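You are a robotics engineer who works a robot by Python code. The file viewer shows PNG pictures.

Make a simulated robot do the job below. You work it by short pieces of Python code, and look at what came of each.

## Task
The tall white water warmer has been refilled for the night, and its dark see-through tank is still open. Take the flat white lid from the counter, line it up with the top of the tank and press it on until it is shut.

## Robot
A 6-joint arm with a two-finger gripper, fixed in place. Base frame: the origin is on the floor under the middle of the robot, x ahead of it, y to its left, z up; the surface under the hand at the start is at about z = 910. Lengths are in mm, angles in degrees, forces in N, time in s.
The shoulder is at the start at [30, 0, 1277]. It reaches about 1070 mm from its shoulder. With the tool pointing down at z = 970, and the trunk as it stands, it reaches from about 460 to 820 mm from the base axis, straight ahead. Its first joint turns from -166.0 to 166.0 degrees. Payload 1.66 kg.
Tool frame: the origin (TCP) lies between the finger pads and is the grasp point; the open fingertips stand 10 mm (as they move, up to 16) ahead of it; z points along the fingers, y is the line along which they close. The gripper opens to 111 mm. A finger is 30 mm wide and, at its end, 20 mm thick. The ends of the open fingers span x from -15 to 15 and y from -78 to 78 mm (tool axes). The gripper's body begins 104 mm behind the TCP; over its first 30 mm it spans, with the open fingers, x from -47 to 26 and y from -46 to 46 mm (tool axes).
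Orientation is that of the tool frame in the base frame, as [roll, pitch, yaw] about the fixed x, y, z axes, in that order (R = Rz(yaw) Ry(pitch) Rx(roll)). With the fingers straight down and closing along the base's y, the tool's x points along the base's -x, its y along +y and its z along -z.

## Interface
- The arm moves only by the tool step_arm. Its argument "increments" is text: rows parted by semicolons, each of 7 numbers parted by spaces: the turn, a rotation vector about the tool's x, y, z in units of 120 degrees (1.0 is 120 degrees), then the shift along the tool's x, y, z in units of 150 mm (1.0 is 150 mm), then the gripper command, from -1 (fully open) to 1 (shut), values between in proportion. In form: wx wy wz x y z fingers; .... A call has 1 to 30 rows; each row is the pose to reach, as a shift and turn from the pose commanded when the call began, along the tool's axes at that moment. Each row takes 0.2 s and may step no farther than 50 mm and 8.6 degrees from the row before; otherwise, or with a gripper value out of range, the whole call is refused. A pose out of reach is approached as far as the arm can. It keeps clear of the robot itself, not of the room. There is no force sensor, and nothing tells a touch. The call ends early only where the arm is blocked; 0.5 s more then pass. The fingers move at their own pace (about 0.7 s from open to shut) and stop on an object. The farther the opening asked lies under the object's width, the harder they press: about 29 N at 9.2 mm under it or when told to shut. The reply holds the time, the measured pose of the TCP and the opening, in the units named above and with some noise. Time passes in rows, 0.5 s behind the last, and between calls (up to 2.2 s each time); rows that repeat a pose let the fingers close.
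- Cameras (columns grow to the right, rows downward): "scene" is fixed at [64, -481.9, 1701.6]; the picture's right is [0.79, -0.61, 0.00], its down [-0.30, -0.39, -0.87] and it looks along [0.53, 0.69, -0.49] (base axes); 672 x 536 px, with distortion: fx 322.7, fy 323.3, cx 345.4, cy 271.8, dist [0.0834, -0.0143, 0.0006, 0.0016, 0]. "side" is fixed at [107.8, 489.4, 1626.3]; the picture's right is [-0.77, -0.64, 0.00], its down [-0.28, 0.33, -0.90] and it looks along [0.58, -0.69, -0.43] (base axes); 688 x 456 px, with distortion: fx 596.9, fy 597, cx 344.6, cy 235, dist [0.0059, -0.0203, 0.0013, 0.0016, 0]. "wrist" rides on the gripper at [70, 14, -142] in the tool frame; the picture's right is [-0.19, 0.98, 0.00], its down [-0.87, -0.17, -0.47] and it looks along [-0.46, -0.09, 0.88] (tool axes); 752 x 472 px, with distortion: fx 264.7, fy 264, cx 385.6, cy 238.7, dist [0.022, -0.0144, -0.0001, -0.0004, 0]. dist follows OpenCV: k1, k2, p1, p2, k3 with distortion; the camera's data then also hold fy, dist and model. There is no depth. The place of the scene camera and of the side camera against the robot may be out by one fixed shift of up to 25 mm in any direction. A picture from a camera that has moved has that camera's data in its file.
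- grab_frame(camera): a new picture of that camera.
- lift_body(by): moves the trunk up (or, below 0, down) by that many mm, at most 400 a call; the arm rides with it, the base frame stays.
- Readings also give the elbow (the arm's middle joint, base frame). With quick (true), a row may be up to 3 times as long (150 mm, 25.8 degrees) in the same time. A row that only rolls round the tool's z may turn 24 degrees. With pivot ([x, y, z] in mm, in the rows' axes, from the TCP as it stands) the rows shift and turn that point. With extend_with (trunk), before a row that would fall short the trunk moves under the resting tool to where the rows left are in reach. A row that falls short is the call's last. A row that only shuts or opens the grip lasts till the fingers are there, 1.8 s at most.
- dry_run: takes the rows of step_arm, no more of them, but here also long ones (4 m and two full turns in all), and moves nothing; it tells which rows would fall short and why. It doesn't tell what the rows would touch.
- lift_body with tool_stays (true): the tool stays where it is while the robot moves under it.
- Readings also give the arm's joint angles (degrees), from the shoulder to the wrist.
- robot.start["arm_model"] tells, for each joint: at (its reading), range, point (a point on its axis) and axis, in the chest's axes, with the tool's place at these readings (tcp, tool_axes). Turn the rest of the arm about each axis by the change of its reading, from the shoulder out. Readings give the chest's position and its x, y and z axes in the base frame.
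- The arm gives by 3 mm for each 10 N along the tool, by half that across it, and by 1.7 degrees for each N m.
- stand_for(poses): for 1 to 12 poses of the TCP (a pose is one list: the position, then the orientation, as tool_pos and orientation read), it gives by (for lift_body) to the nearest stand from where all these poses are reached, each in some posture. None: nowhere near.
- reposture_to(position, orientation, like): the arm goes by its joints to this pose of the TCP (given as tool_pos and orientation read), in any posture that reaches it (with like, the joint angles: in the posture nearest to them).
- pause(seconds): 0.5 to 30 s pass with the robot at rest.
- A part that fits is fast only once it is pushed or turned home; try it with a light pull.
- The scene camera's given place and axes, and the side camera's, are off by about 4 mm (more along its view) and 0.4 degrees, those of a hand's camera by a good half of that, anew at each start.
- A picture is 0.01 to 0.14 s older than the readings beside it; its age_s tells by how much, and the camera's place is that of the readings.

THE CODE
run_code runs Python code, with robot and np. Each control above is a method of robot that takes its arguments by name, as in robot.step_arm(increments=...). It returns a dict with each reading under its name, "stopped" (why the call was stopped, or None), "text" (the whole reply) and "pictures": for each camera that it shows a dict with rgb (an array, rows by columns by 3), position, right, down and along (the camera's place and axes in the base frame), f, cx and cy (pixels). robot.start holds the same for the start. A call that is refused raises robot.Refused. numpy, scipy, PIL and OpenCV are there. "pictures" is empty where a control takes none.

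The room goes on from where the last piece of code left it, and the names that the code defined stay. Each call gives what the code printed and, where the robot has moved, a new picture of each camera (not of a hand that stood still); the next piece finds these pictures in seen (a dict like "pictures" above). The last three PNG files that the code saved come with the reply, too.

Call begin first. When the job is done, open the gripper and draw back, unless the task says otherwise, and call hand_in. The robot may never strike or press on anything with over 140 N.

Request:
begin()

```text
The code runs in /workdir/runs/start0.
time: 0.0
tool_pos: [458.2, 116.3, 1475.6]
orientation: [-180.0, 0.0, -180.0]
width: 110.9
joint angles: [-15.2, 0.9, 0.0, 77.6, 0.0, 90.0, 15.2]
elbow: [35.7, 3.6, 1650.8]
trunk travel left (down, up): [-275.0, 315.0]
chest position: [-0.4, -0.8, 1277.8]
chest axes: [[1.0, 0.0002, 0.0], [-0.0002, 1.0, 0.0], [0.0, 0.0, 1.0]]
at 0 s; pictures: scene, wrist, side
```

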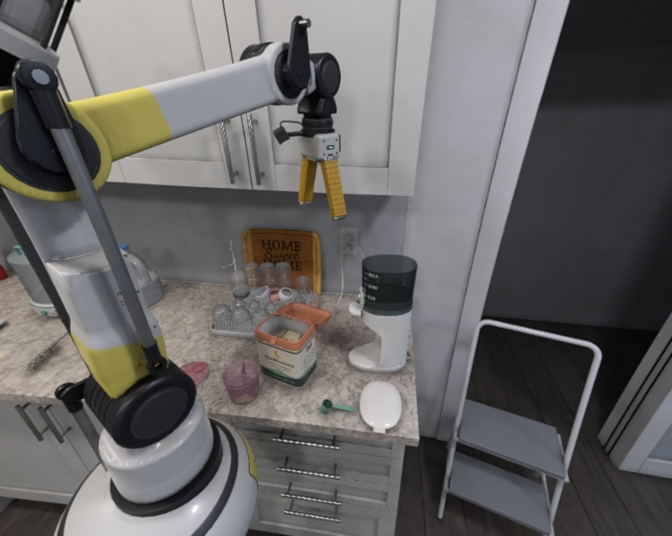

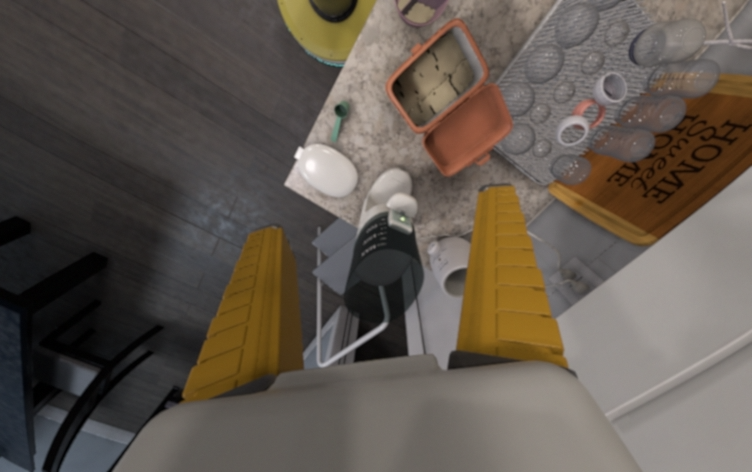

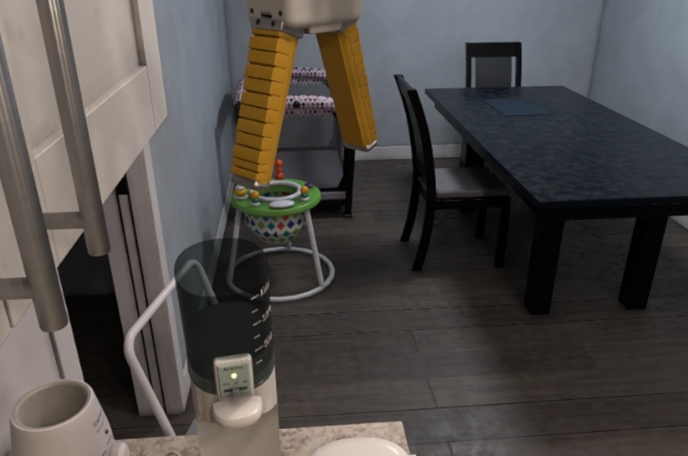

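```python
import cv2, os
from PIL import Image
print(robot.start.keys())
for k,v in robot.start.items():
    if k!='pictures': print(k, v)
for c,p in robot.start['pictures'].items():
    print(c,{k:(v if k!='rgb' else v.shape) for k,v in p.items()})
def crop(p,box,s,name):
    im=Image.fromarray(p['rgb']).crop(box)
    im=im.resize((im.width*s,im.height*s),Image.LANCZOS); im.save(name)
P0=robot.start['pictures']
crop(P0['scene'],(300,230,460,450),5,'a.png')
crop(P0['wrist'],(270,110,490,340),4,'b.png')
crop(P0['side'],(150,220,430,456),4,'c.png')
```

```text
dict_keys(['stopped', 'text', 'time', 'tool_pos', 'orientation', 'width', 'joint angles', 'elbow', 'trunk travel left (down, up)', 'chest position', 'chest axes', 'pictures', 'arm_model'])
stopped None
text time: 0.0
tool_pos: [458.2, 116.3, 1475.6]
orientation: [-180.0, 0.0, -180.0]
width: 110.9
joint angles: [-15.2, 0.9, 0.0, 77.6, 0.0, 90.0, 15.2]
elbow: [35.7, 3.6, 1650.8]
trunk travel left (down, up): [-275.0, 315.0]
chest position: [-0.4, -0.8, 1277.8]
chest axes: [[1.0, 0.0002, 0.0], [-0.0002, 1.0, 0.0], [0.0, 0.0, 1.0]]
time 0.0
tool_pos [458.2, 116.3, 1475.6]
orientation [-180.0, 0.0, -180.0]
width 110.9
joint angles [-15.2, 0.9, 0.0, 77.6, 0.0, 90.0, 15.2]
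elbow [35.7, 3.6, 1650.8]
trunk travel left (down, up) [-275.0, 315.0]
chest position [-0.4, -0.8, 1277.8]
chest axes [[1.0, 0.0002, 0.0], [-0.0002, 1.0, 0.0], [0.0, 0.0, 1.0]]
arm_model {'at': [-15.19, 0.91, 0.0, 77.58, 0.0, 90.0, 15.18], 'range': [[-164.0, 164.0], [-52.0, 84.0], [0.0, 0.0], [28.0, 167.0], [-164.0, 164.0], [-115.0, 115.0], [-172.0, 172.0]], 'point': [[30.0, 0.0, -167.5], [30.0, 0.0, 0.0], [31.7, 0.5, 112.3], [35.8, 1.6, 374.4], [361.5, 90.0, 448.7], [458.0, 116.2, 448.7], [458.0, 116.2, 383.7]], 'axis': [[0.0, 0.0, -1.0], [0.0, 0.0, 0.0], [0.0, 0.0, 0.0], [0.0, 0.0, 0.0], [0.9651, 0.2621, 0.0], [-0.2621, 0.9651, 0.0], [0.0, 0.0, -1.0]], 'slides': [False, False, False, False, False, False, False], 'tcp': [458.0, 116.2, 198.8], 'tool_axes': [[-1.0, -0.0002, 0.0], [-0.0002, 1.0, 0.0], [0.0, 0.0, -1.0]]}
scene {'position': array([  64. , -481.9, 1701.6]), 'right': array([ 0.7922, -0.6103,  0.    ]), 'down': array([-0.3002, -0.3897, -0.8706]), 'along': array([ 0.5313,  0.6897, -0.4919]), 'f': 322.7, 'cx': 345.4, 'cy': 271.8, 'fy': 323.3, 'dist': array([ 0.0834, -0.0143,  0.0006,  0.0016,  0.    ]), 'model': 'radial', 'age_s': 0.026, 'rgb': (536, 672, 3)}
wrist {'position': array([ 387. ,  129.2, 1618.4]), 'right': array([ 1.893e-01,  9.819e-01, -3.000e-04]), 'down': array([ 0.8658, -0.1668,  0.4717]), 'along': array([ 0.4631, -0.0896, -0.8818]), 'f': 264.7, 'cx': 385.6, 'cy': 238.7, 'fy': 264.0, 'dist': array([ 0.022 , -0.0144, -0.0001, -0.0004,  0.    ]), 'model': 'radial', 'age_s': 0.053, 'rgb': (472, 752, 3)}
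side {'position': array([ 107.8,  489.4, 1626.3]), 'right': array([-0.7659, -0.6429,  0.    ]), 'down': array([-0.2784,  0.3317, -0.9014]), 'along': array([ 0.5795, -0.6904, -0.433 ]), 'f': 596.9, 'cx': 344.6, 'cy': 235.0, 'fy': 597.0, 'dist': array([ 0.0059, -0.0203,  0.0013,  0.0016,  0.    ]), 'model': 'radial', 'age_s': 0.051, 'rgb': (456, 688, 3)}
at 0 s; pictures: a.png, b.png, c.png
```

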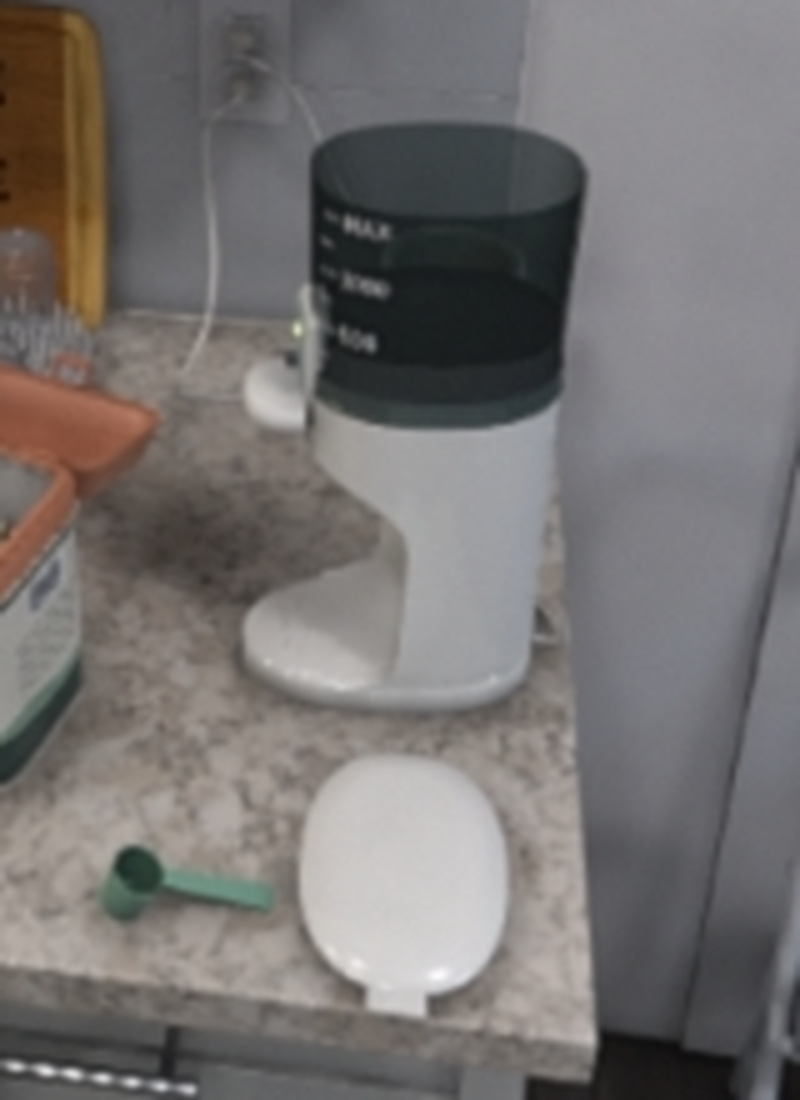

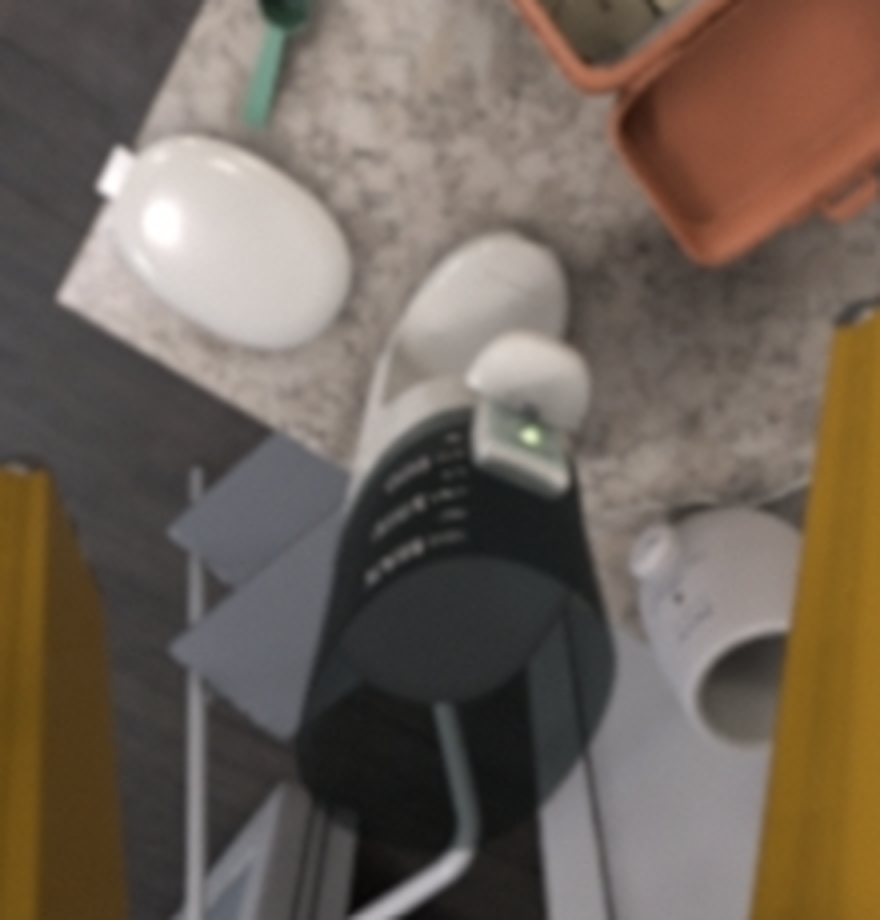

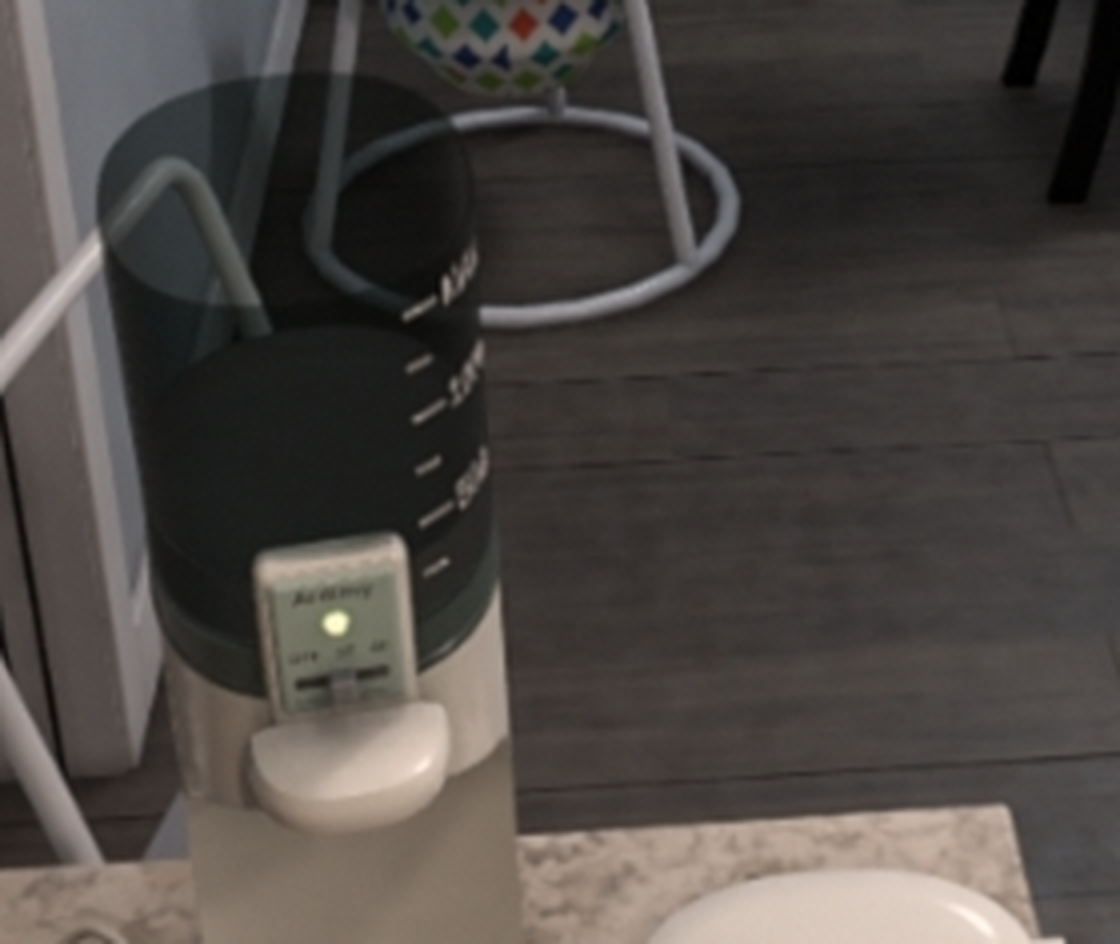

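```python
from scipy.spatial.transform import Rotation as Rot
from scipy.optimize import least_squares
def K(p): return np.array([[p['f'],0,p['cx']],[0,p['fy'],p['cy']],[0,0,1.]])
def RC(p):
    M=np.array([p['right'],p['down'],p['along']],float)
    u,s,vt=np.linalg.svd(M); return u@vt
def proj(p,X):
    X=np.atleast_2d(np.array(X,float)); Xc=(X-p['position'])@RC(p).T
    uv,_=cv2.projectPoints(Xc,np.zeros(3),np.zeros(3),K(p),np.array(p['dist'],float))
    return uv[:,0]
def ray(p,uv):
    uv=np.array(uv,float).reshape(-1,1,2)
    n=cv2.undistortPointsIter(uv,K(p),np.array(p['dist'],float),None,None,(3,50,1e-9))[:,0]
    d=np.c_[n,np.ones(len(n))]@RC(p)
    return d/np.linalg.norm(d,axis=1,keepdims=True)
def onz(p,uv,z):
    d=ray(p,uv); t=(z-p['position'][2])/d[:,2]
    return p['position']+d*t[:,None]
def tri(obs):
    A=np.zeros((3,3));b=np.zeros(3);L=[]
    for p,uv in obs:
        d=ray(p,uv)[0];M=np.eye(3)-np.outer(d,d);A+=M;b+=M@p['position'];L.append((M,p['position']))
    X=np.linalg.solve(A,b)
    return X,[round(float(np.linalg.norm(M@(X-o))),1) for M,o in L]
np.set_printoptions(precision=1,suppress=True)
sc,wr,sd=P0['scene'],P0['wrist'],P0['side']
print('corner',tri([(sc,(300+597/5,230+1040/5)),(wr,(270+58/4,110+297/4)),(sd,(150+1005/4,220+805/4))]))
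print('led',tri([(sc,(300+298/5,230+328/5)),(wr,(270+531/4,110+434/4)),(sd,(150+337/4,220+623/4))]))
print('tab',tri([(sc,(300+397/5,230+1012/5)),(wr,(270+108/4,110+168/4))]))
print('lid',tri([(sc,(300+403/5,230+870/5)),(wr,(270+235/4,110+242/4))]))
print('rim',tri([(sc,(300+450/5,230+170/5)),(wr,(270+458/4,110+700/4)),(sd,(150+287/4,220+190/4))]))
print(onz(wr,[(270+110/4,110+190/4),(270+345/4,110+300/4),(270+280/4,110+160/4),(270+185/4,110+325/4)],925))
```

```text
corner (array([ 541.1, -177. ,  901.8]), [4.1, 7.3, 7.4])
led (array([ 588.3,  127.7, 1161.1]), [4.7, 5.5, 6.2])
tab (array([ 462.7, -111.8,  925. ]), [2.8, 2.8])
lid (array([524.6, -48.9, 920.3]), [1.3, 1.3])
rim (array([ 655.7,   79.1, 1266.8]), [4.4, 4.0, 5.7])
[[ 478.4 -116.7  925. ]
 [ 575.9   12.6  925. ]
 [ 480.8   -5.7  925. ]
 [ 572.4  -97.8  925. ]]
at 0 s; pictures: none, as the robot has not moved
```

```python
state={'pos':np.array(robot.start['tool_pos']),'R':Rot.from_euler('xyz',[180,0,180],degrees=True).as_matrix(),'g':-1.0}
last=robot.start
def Rof(r): return Rot.from_euler('xyz',r['orientation'],degrees=True).as_matrix()
def Rdown(yaw): # yaw 0 = start orientation
    return Rot.from_euler('z',yaw,degrees=True).as_matrix()@Rot.from_euler('xyz',[180,0,180],degrees=True).as_matrix()
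def mkrows(pos,R,g,step=30,astep=6,hold=0):
    p0,R0=state['pos'],state['R']
    d=R0.T@(np.array(pos,float)-p0); w=Rot.from_matrix(R0.T@R).as_rotvec(degrees=True)
    n=int(max(1,np.ceil(np.linalg.norm(d)/step),np.ceil(np.linalg.norm(w)/astep)))
    rows=[list(w*i/n/120)+list(d*i/n/150)+[g] for i in range(1,n+1)]
    rows+= [rows[-1]]*hold
    return rows
def fmt(rows): return '; '.join(' '.join('%.6f'%v for v in r) for r in rows)
def show(r):
    print('t',r['time'],'pos',r['tool_pos'],'ori',r['orientation'],'w',r['width'],'J',r['joint angles'],'stop',r['stopped'],'trunk',r.get('trunk travel left (down, up)'))
def move(pos=None,R=None,g=None,step=30,astep=6,hold=0,quiet=False,**kw):
    global last
    pos=state['pos'].copy() if pos is None else np.array(pos,float)
    R=state['R'] if R is None else R
    g=state['g'] if g is None else g
    rows=mkrows(pos,R,g,step,astep,hold)
    assert len(rows)<=30,len(rows)
    r=robot.step_arm(increments=fmt(rows),**kw)
    last=r
    if r['stopped']:
        print(r['text'])
        state.update(pos=np.array(r['tool_pos']),R=Rof(r),g=g)
    else:
        state.update(pos=pos,R=R,g=g)
    if not quiet: show(r)
    return r
def dry(pos,R):
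    print(robot.dry_run(increments=fmt(mkrows(pos,R,state['g'],45,8)))['text'])
def grab(c):
    return robot.grab_frame(camera=c)['pictures'][c]
dry([470,-80,1475],Rdown(0))
r=move([470,-80,1475.6],Rdown(0))
print(r['text'])
W1=grab('wrist');S1=grab('scene');D1=grab('side')
dry([480,-80,1200],Rdown(0))
```

```text
every row is in reach
t 1.9 pos [468.9, -81.4, 1478.0] ori [179.7, 0.0, 180.0] w 110.9 J [10.6, 1.6, 0.0, 77.5, 0.3, 90.1, -10.6] stop None trunk [-275.0, 315.0]
time: 1.9
tool_pos: [468.9, -81.4, 1478.0]
orientation: [179.7, 0.0, 180.0]
width: 110.9
joint angles: [10.6, 1.6, 0.0, 77.5, 0.3, 90.1, -10.6]
elbow: [38.8, -0.1, 1650.6]
joints allow a turn about the tool's z of: [180.0, -160.0]
trunk travel left (down, up): [-275.0, 315.0]
chest position: [-0.3, -0.8, 1277.8]
chest axes: [[1.0, 0.0, -0.0001], [0.0, 1.0, 0.0], [0.0001, 0.0, 1.0]]
every row is in reach
at 2 s; pictures: scene, wrist, side
```

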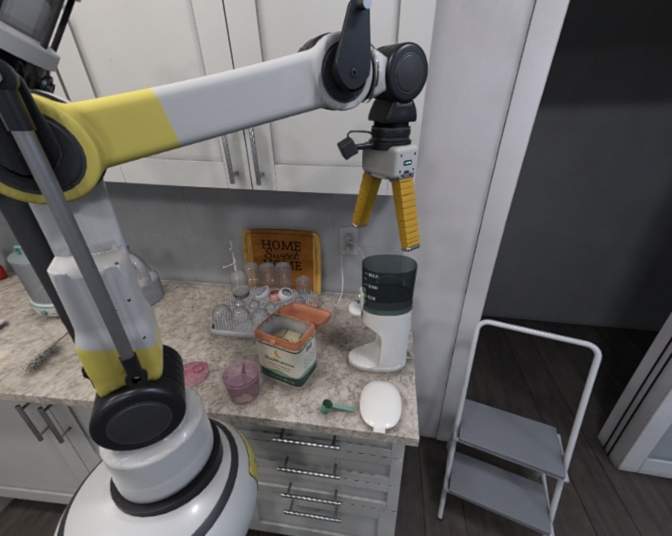

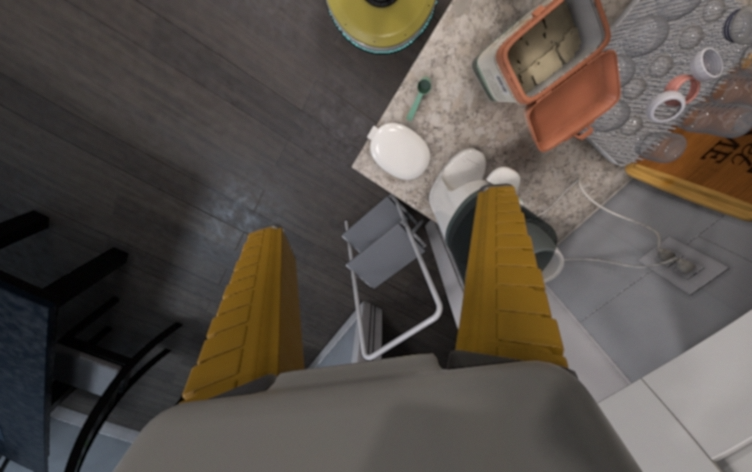

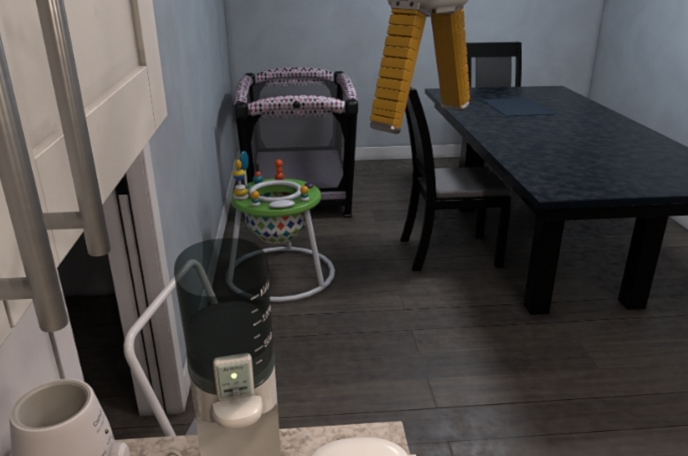

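```python
r=move([490,-80,1250],Rdown(0))
W2=grab('wrist')
dry([500,-70,1060],Rdown(0))
r=move([500,-70,1060],Rdown(0))
W3=grab('wrist')
crop(W2,(250,60,550,300),4,'a.png')
crop(W3,(250,60,550,330),4,'b.png')
```

```text
t 4.0 pos [490.2, -80.3, 1251.1] ori [-179.9, 0.0, 179.9] w 110.9 J [9.9, 8.3, 0.0, 115.2, 0.0, 90.0, -9.9] stop None trunk [-275.0, 315.0]
every row is in reach
t 5.8 pos [497.7, -68.8, 1061.0] ori [-179.9, 0.0, 179.9] w 110.9 J [8.4, 30.0, 0.0, 147.3, 0.0, 90.0, -8.4] stop None trunk [-275.0, 315.0]
at 6 s; pictures: scene, wrist, side, a.png, b.png
```

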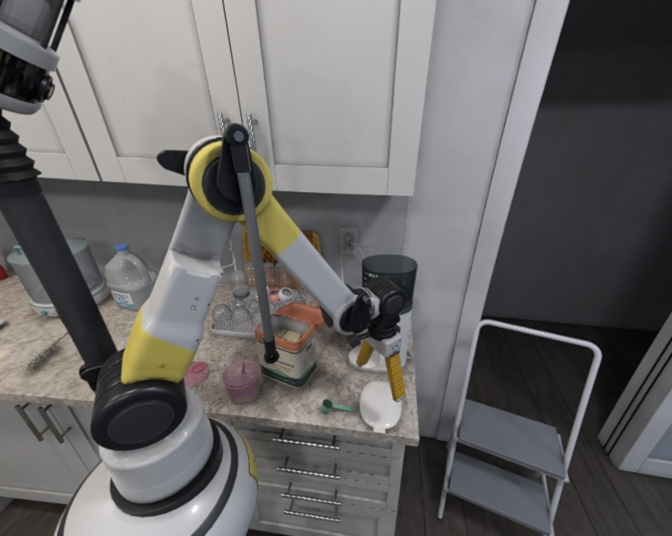

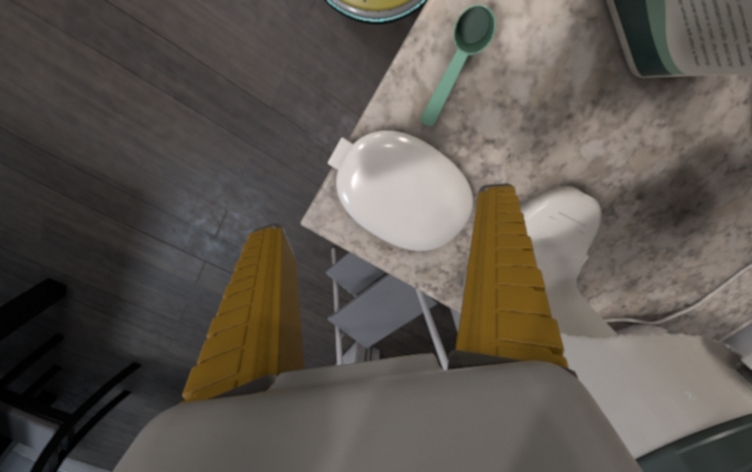

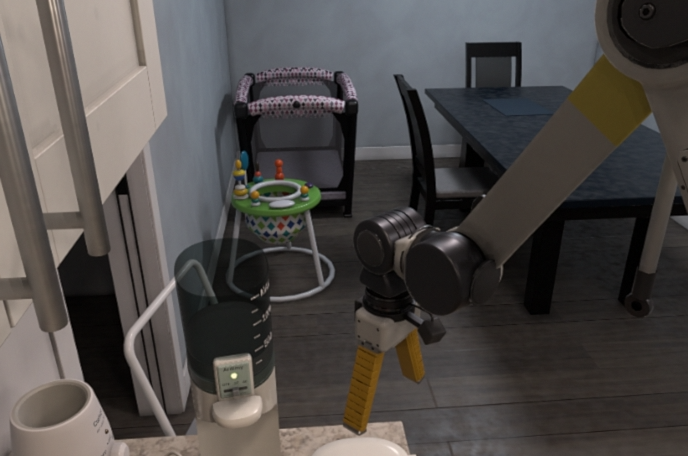

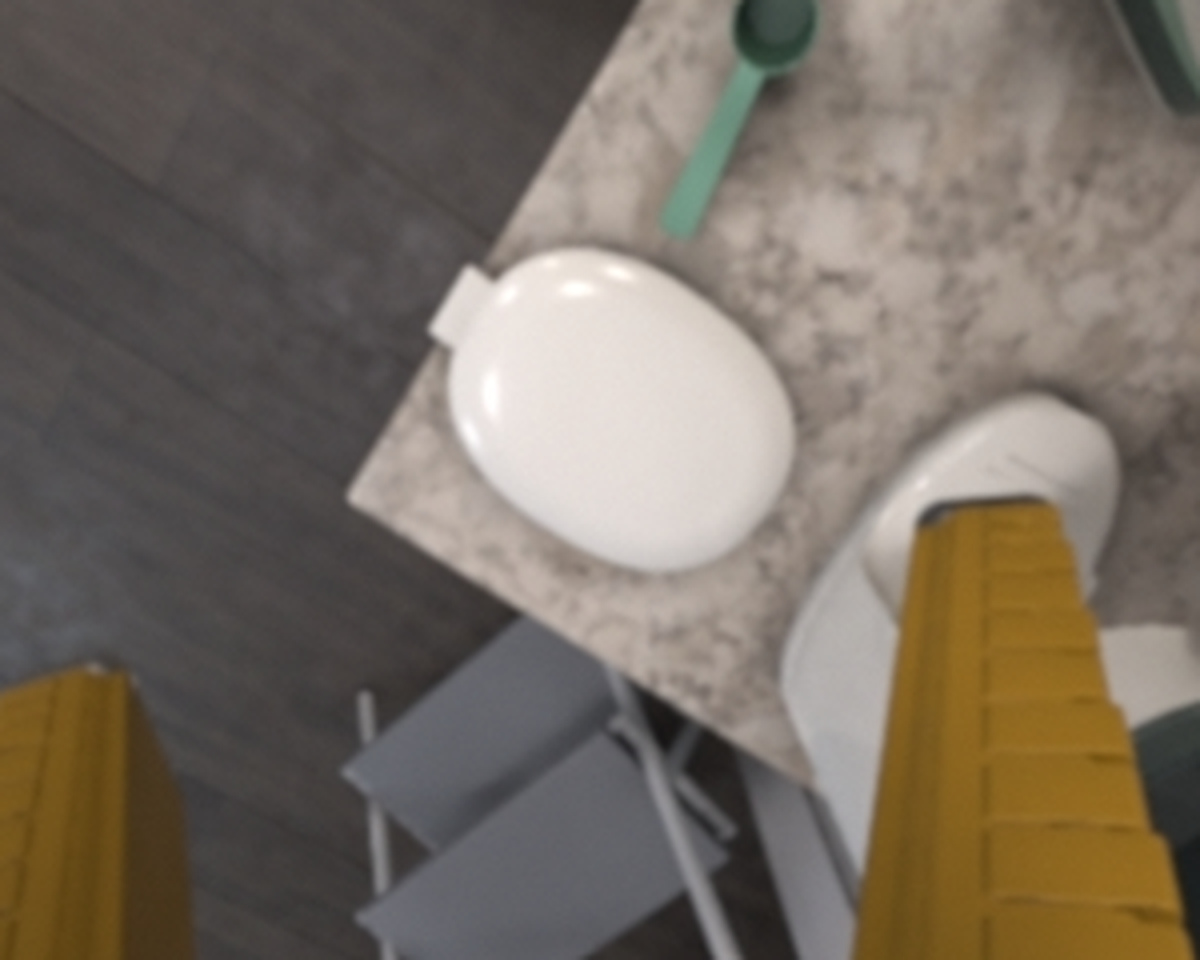

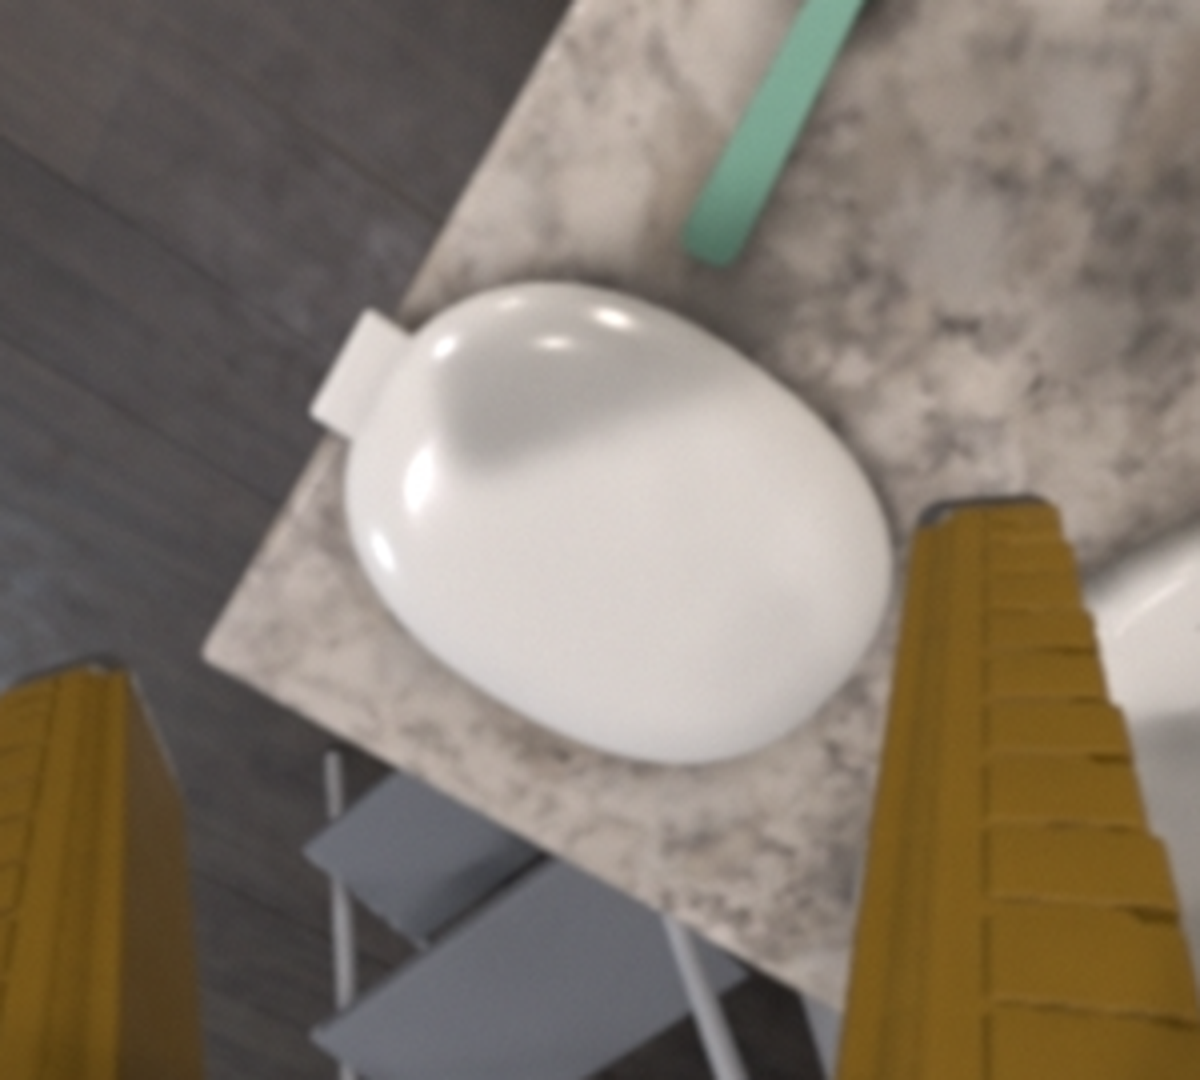

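```python
def c4(x,y,o=(250,60),s=4): return (o[0]+(x+.5)/s-.5,o[1]+(y+.5)/s-.5)
print('corner',tri([(W2,c4(346,496)),(W3,c4(200,655)),(wr,c4(56,297,(270,110)))]))
print('tabA',tri([(W2,c4(470,264)),(W3,c4(370,308)),(wr,c4(119,145,(270,110)))]))
print('tabB',tri([(W2,c4(428,330)),(W3,c4(309,411)),(wr,c4(97,187,(270,110)))]))
def ortho(p,z,x0,x1,y0,y1,s=4):
    xs=np.arange(x0,x1,1/s);ys=np.arange(y1,y0,-1/s)
    X,Y=np.meshgrid(xs,ys)
    uv=proj(p,np.c_[X.ravel(),Y.ravel(),np.full(X.size,z)]).reshape(X.shape+(2,)).astype(np.float32)
    im=cv2.remap(p['rgb'],uv[...,0],uv[...,1],cv2.INTER_CUBIC)
    return im
def grid(im,x0,x1,y0,y1,s=4,d=20):
    im=im.copy()
    for x in range(int(np.ceil(x0/d)*d),x1,d):
        u=int((x-x0)*s);cv2.line(im,(u,0),(u,8),(255,0,0),1);cv2.putText(im,str(x),(u-12,22),0,.4,(255,0,0),1)
        for y in range(int(np.ceil(y0/d)*d),y1,d):
            cv2.circle(im,(u,int((y1-y)*s)),1,(255,0,0),-1)
    for y in range(int(np.ceil(y0/d)*d),y1,d):
        v=int((y1-y)*s);cv2.putText(im,str(y),(2,v+4),0,.4,(255,0,0),1)
    return im
B=(420,640,-190,40)
Image.fromarray(np.hstack([grid(ortho(p,920,*B,s=3),*B,s=3) for p in (W2,W3)])).save('a.png')
```

```text
corner (array([ 539.8, -182.4,  911.9]), [0.2, 0.2, 0.3])
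tabA (array([ 453.1, -103.5,  921.7]), [0.3, 0.3, 0.4])
tabB (array([ 475. , -126.7,  919.7]), [0.3, 0.1, 0.3])
at 6 s; pictures: a.png
```

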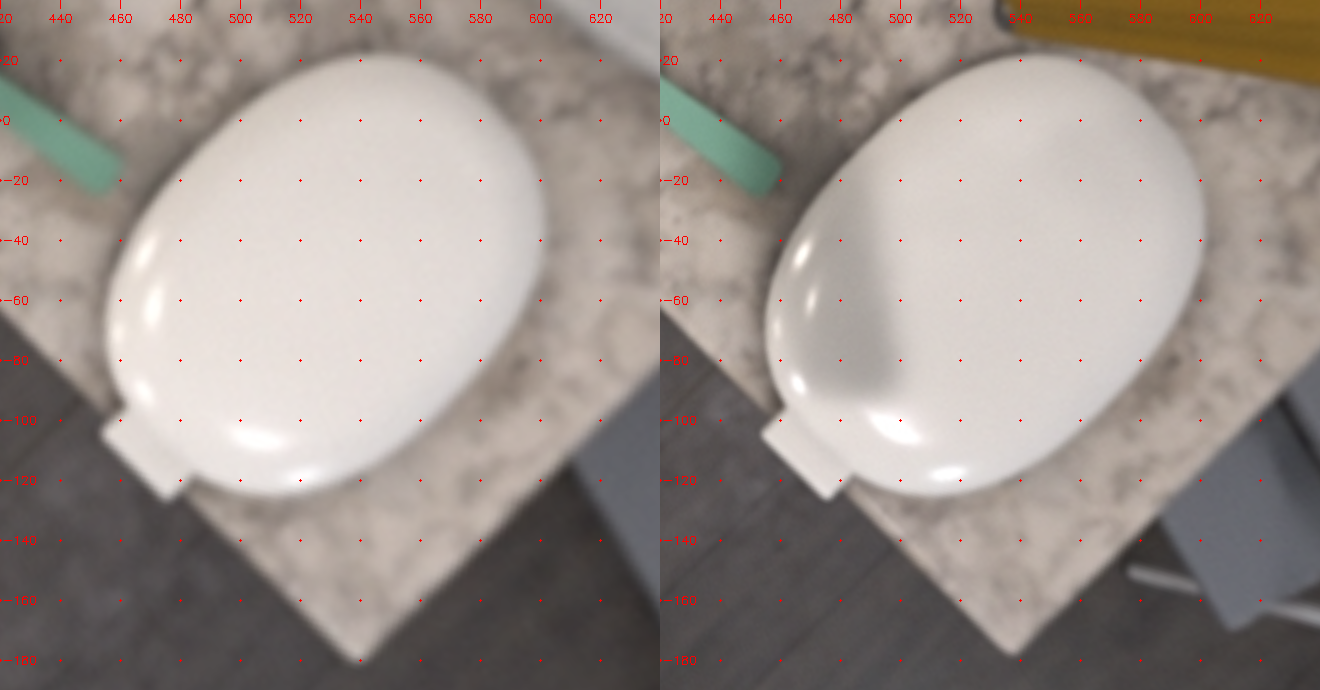

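```python
print('cab corner',tri([(sc,(414,195)),(sd,(166,118))]))
print('handle low R',tri([(sc,(258,184)),(sd,(98,252))]))
print('handle low L',tri([(sc,(232,183)),(sd,(54,328))]))
def Rside(az,pitch,camside=1):
    # tool z along azimuth az, pitched down by pitch; closing axis in the vertical plane
    a,p=np.radians([az,pitch])
    z=np.array([np.cos(a)*np.cos(p),np.sin(a)*np.cos(p),-np.sin(p)])
    x=camside*np.array([-np.sin(a),np.cos(a),0])  # camside=1: camera on the left
    return np.c_[x,np.cross(z,x),z]
def Rflat(az,pitch,camup=1):
    a,p=np.radians([az,pitch])
    z=np.array([np.cos(a)*np.cos(p),np.sin(a)*np.cos(p),-np.sin(p)])
    y=camup*np.array([np.sin(a),-np.cos(a),0])
    return np.c_[np.cross(y,z),y,z]
def eul(R): return list(Rot.from_matrix(R).as_euler('xyz',degrees=True))
print(Rflat(45,0),Rside(45,0))
for nm,pos,R in [('side L',[467,-112,920],Rside(45,0,1)),('side R',[467,-112,920],Rside(45,0,-1)),('top',[464,-115,920],Rdown(45)),
                 ('tank front L',[585,131,1270],Rside(-36,0,1)),('tank front R',[585,131,1270],Rside(-36,0,-1)),('tank back',[727,27,1270],Rside(144,0,1))]:
    print(nm, robot.stand_for(poses=[list(map(float,pos))+eul(R)])['text'])
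```

```text
cab corner (array([ 730.3,   85.1, 1447.4]), [5.4, 5.4])
handle low R (array([ 409.1,  349.6, 1474.7]), [3.5, 3.5])
handle low L (array([ 358. ,  400.9, 1473.6]), [4.2, 4.2])
[[ 0.   0.7  0.7]
 [ 0.  -0.7  0.7]
 [ 1.   0.  -0. ]] [[-0.7  0.   0.7]
 [ 0.7  0.   0.7]
 [ 0.   1.  -0. ]]
side L by: None
side R by: None
top by: -100.0
tank front L by: 0.0
tank front R by: 0.0
tank back by: None
at 6 s; pictures: scene, wrist, side
```

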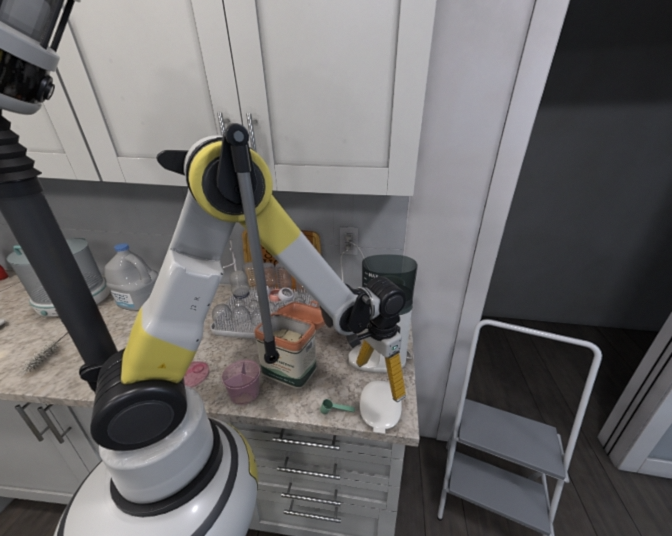

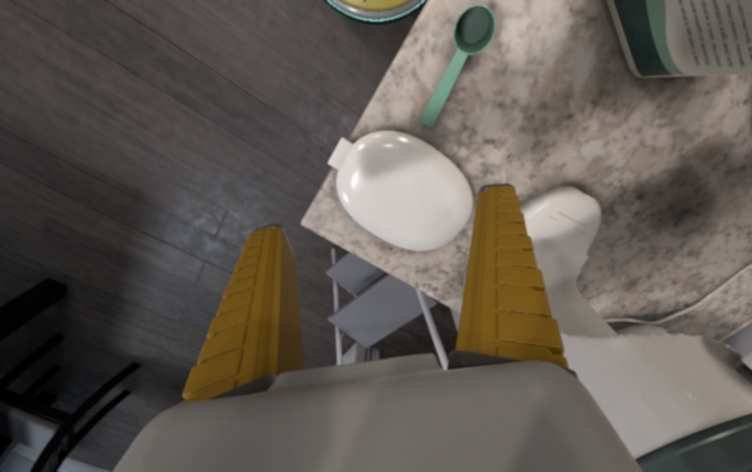

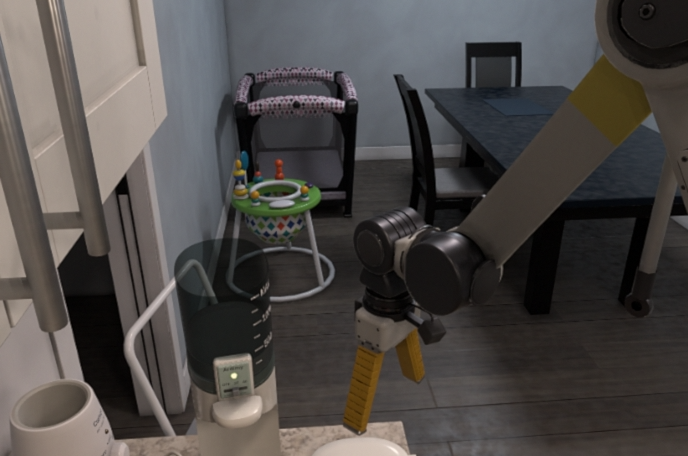

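```python
def uv_(P): 
    P=np.array(P,float); d=P[...,:2]-[540,-182]; return np.stack([d@[.7071,.7071],d@[-.7071,.7071]],-1)
r=move([490,-70,1350],Rdown(0))
r=move([590,60,1345],Rdown(0))
T1=grab('wrist')
crop(T1,(250,100,550,370),4,'a.png')
```

```text
t 8.3 pos [490.4, -69.8, 1350.5] ori [-179.9, 0.0, 179.9] w 110.9 J [8.7, 3.5, 0.0, 98.3, 0.0, 90.0, -8.7] stop None trunk [-275.0, 315.0]
t 10.0 pos [591.2, 61.2, 1345.2] ori [-179.8, -0.2, -179.9] w 110.9 J [-6.3, 18.8, 0.0, 96.1, -0.2, 90.2, 6.2] stop None trunk [-275.0, 315.0]
at 10 s; pictures: scene, wrist, side, a.png
```

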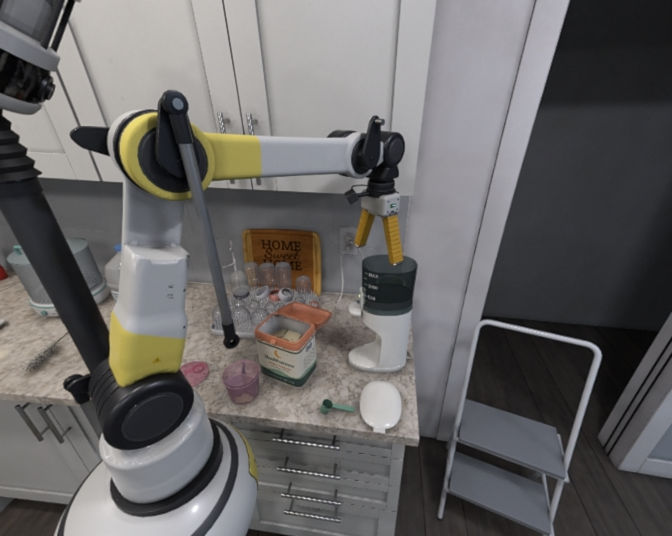

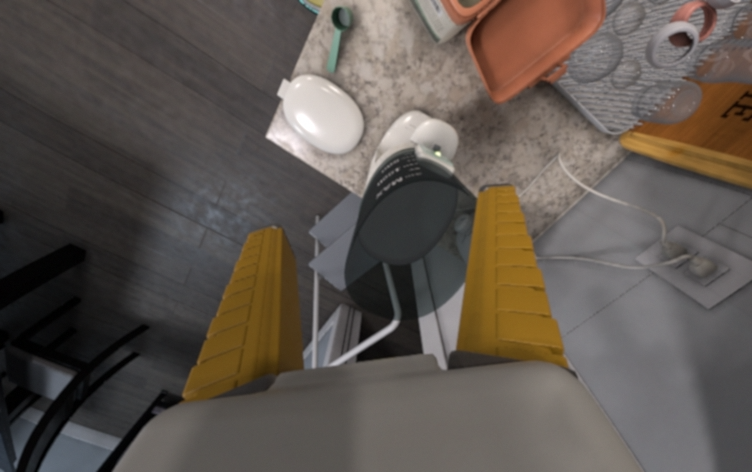

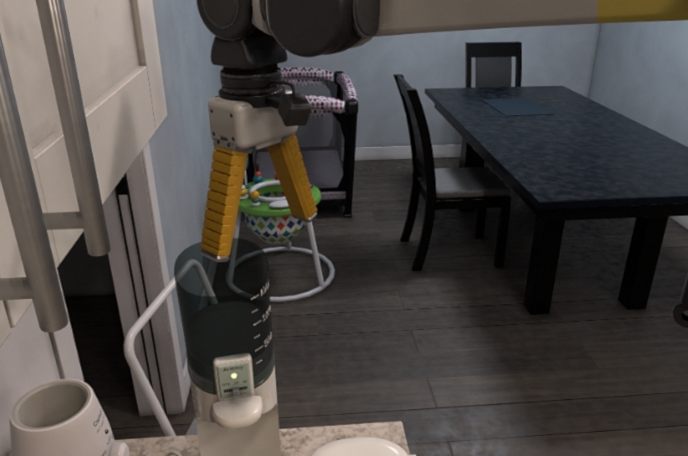

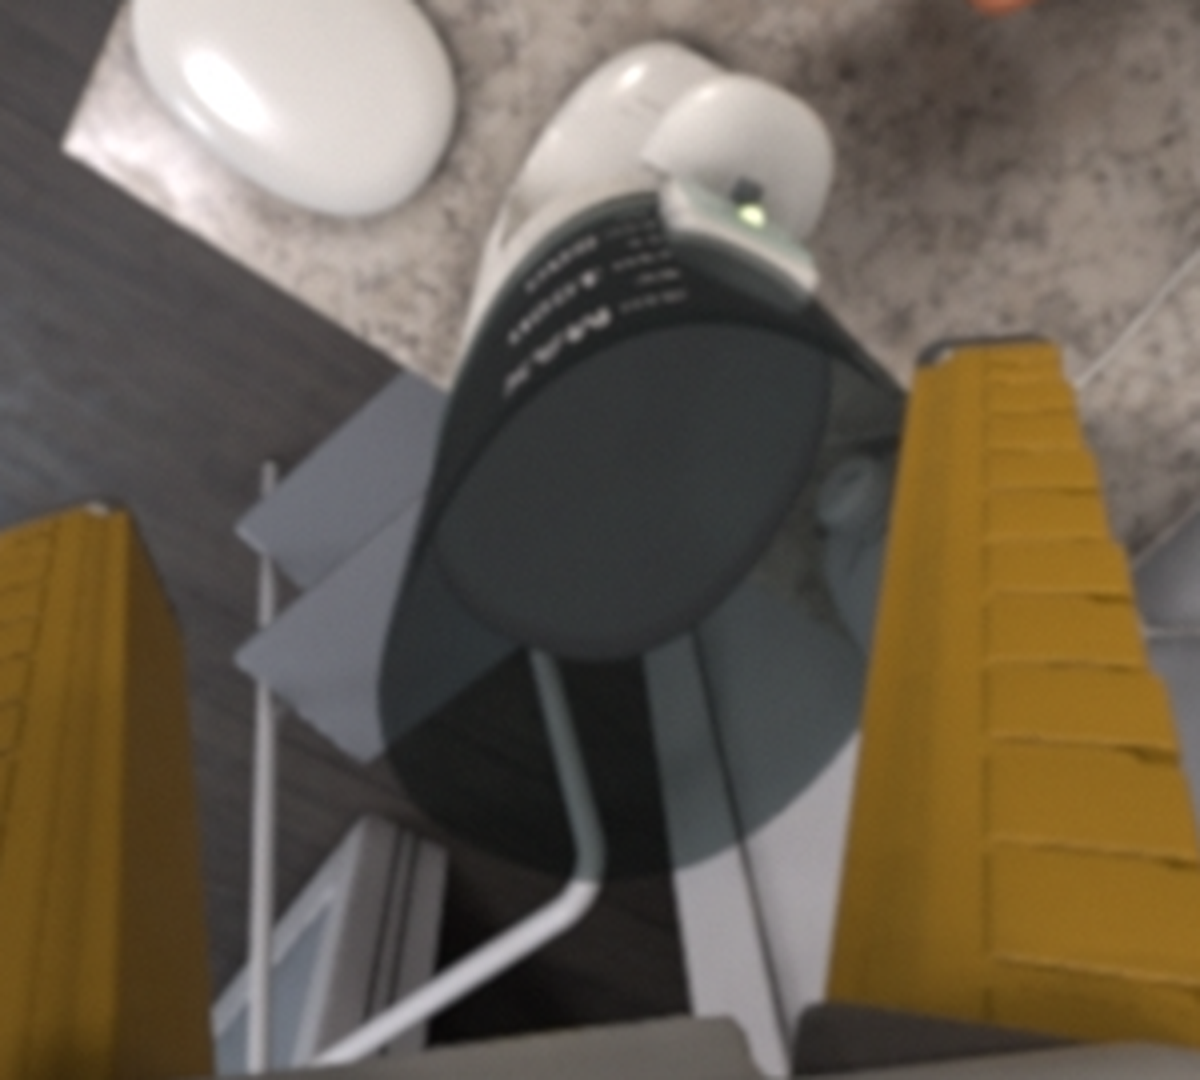

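```python
r=move([560,140,1335],Rdown(-36))
T2=grab('wrist')
crop(T2,(250,100,550,370),4,'a.png')
r=move([590,20,1335],Rdown(35))
T3=grab('wrist')
crop(T3,(250,100,550,370),4,'b.png')
```

```text
t 11.6 pos [557.9, 141.4, 1336.0] ori [-179.7, 0.3, 144.0] w 110.9 J [-15.0, 16.3, 0.0, 98.5, -0.4, 90.0, 51.0] stop None trunk [-275.0, 315.0]
t 14.5 pos [589.9, 18.6, 1336.7] ori [-179.9, 0.2, -145.0] w 110.9 J [-1.9, 18.1, 0.0, 97.9, 0.1, 89.7, -33.2] stop None trunk [-275.0, 315.0]
at 14 s; pictures: scene, wrist, side, a.png, b.png
```

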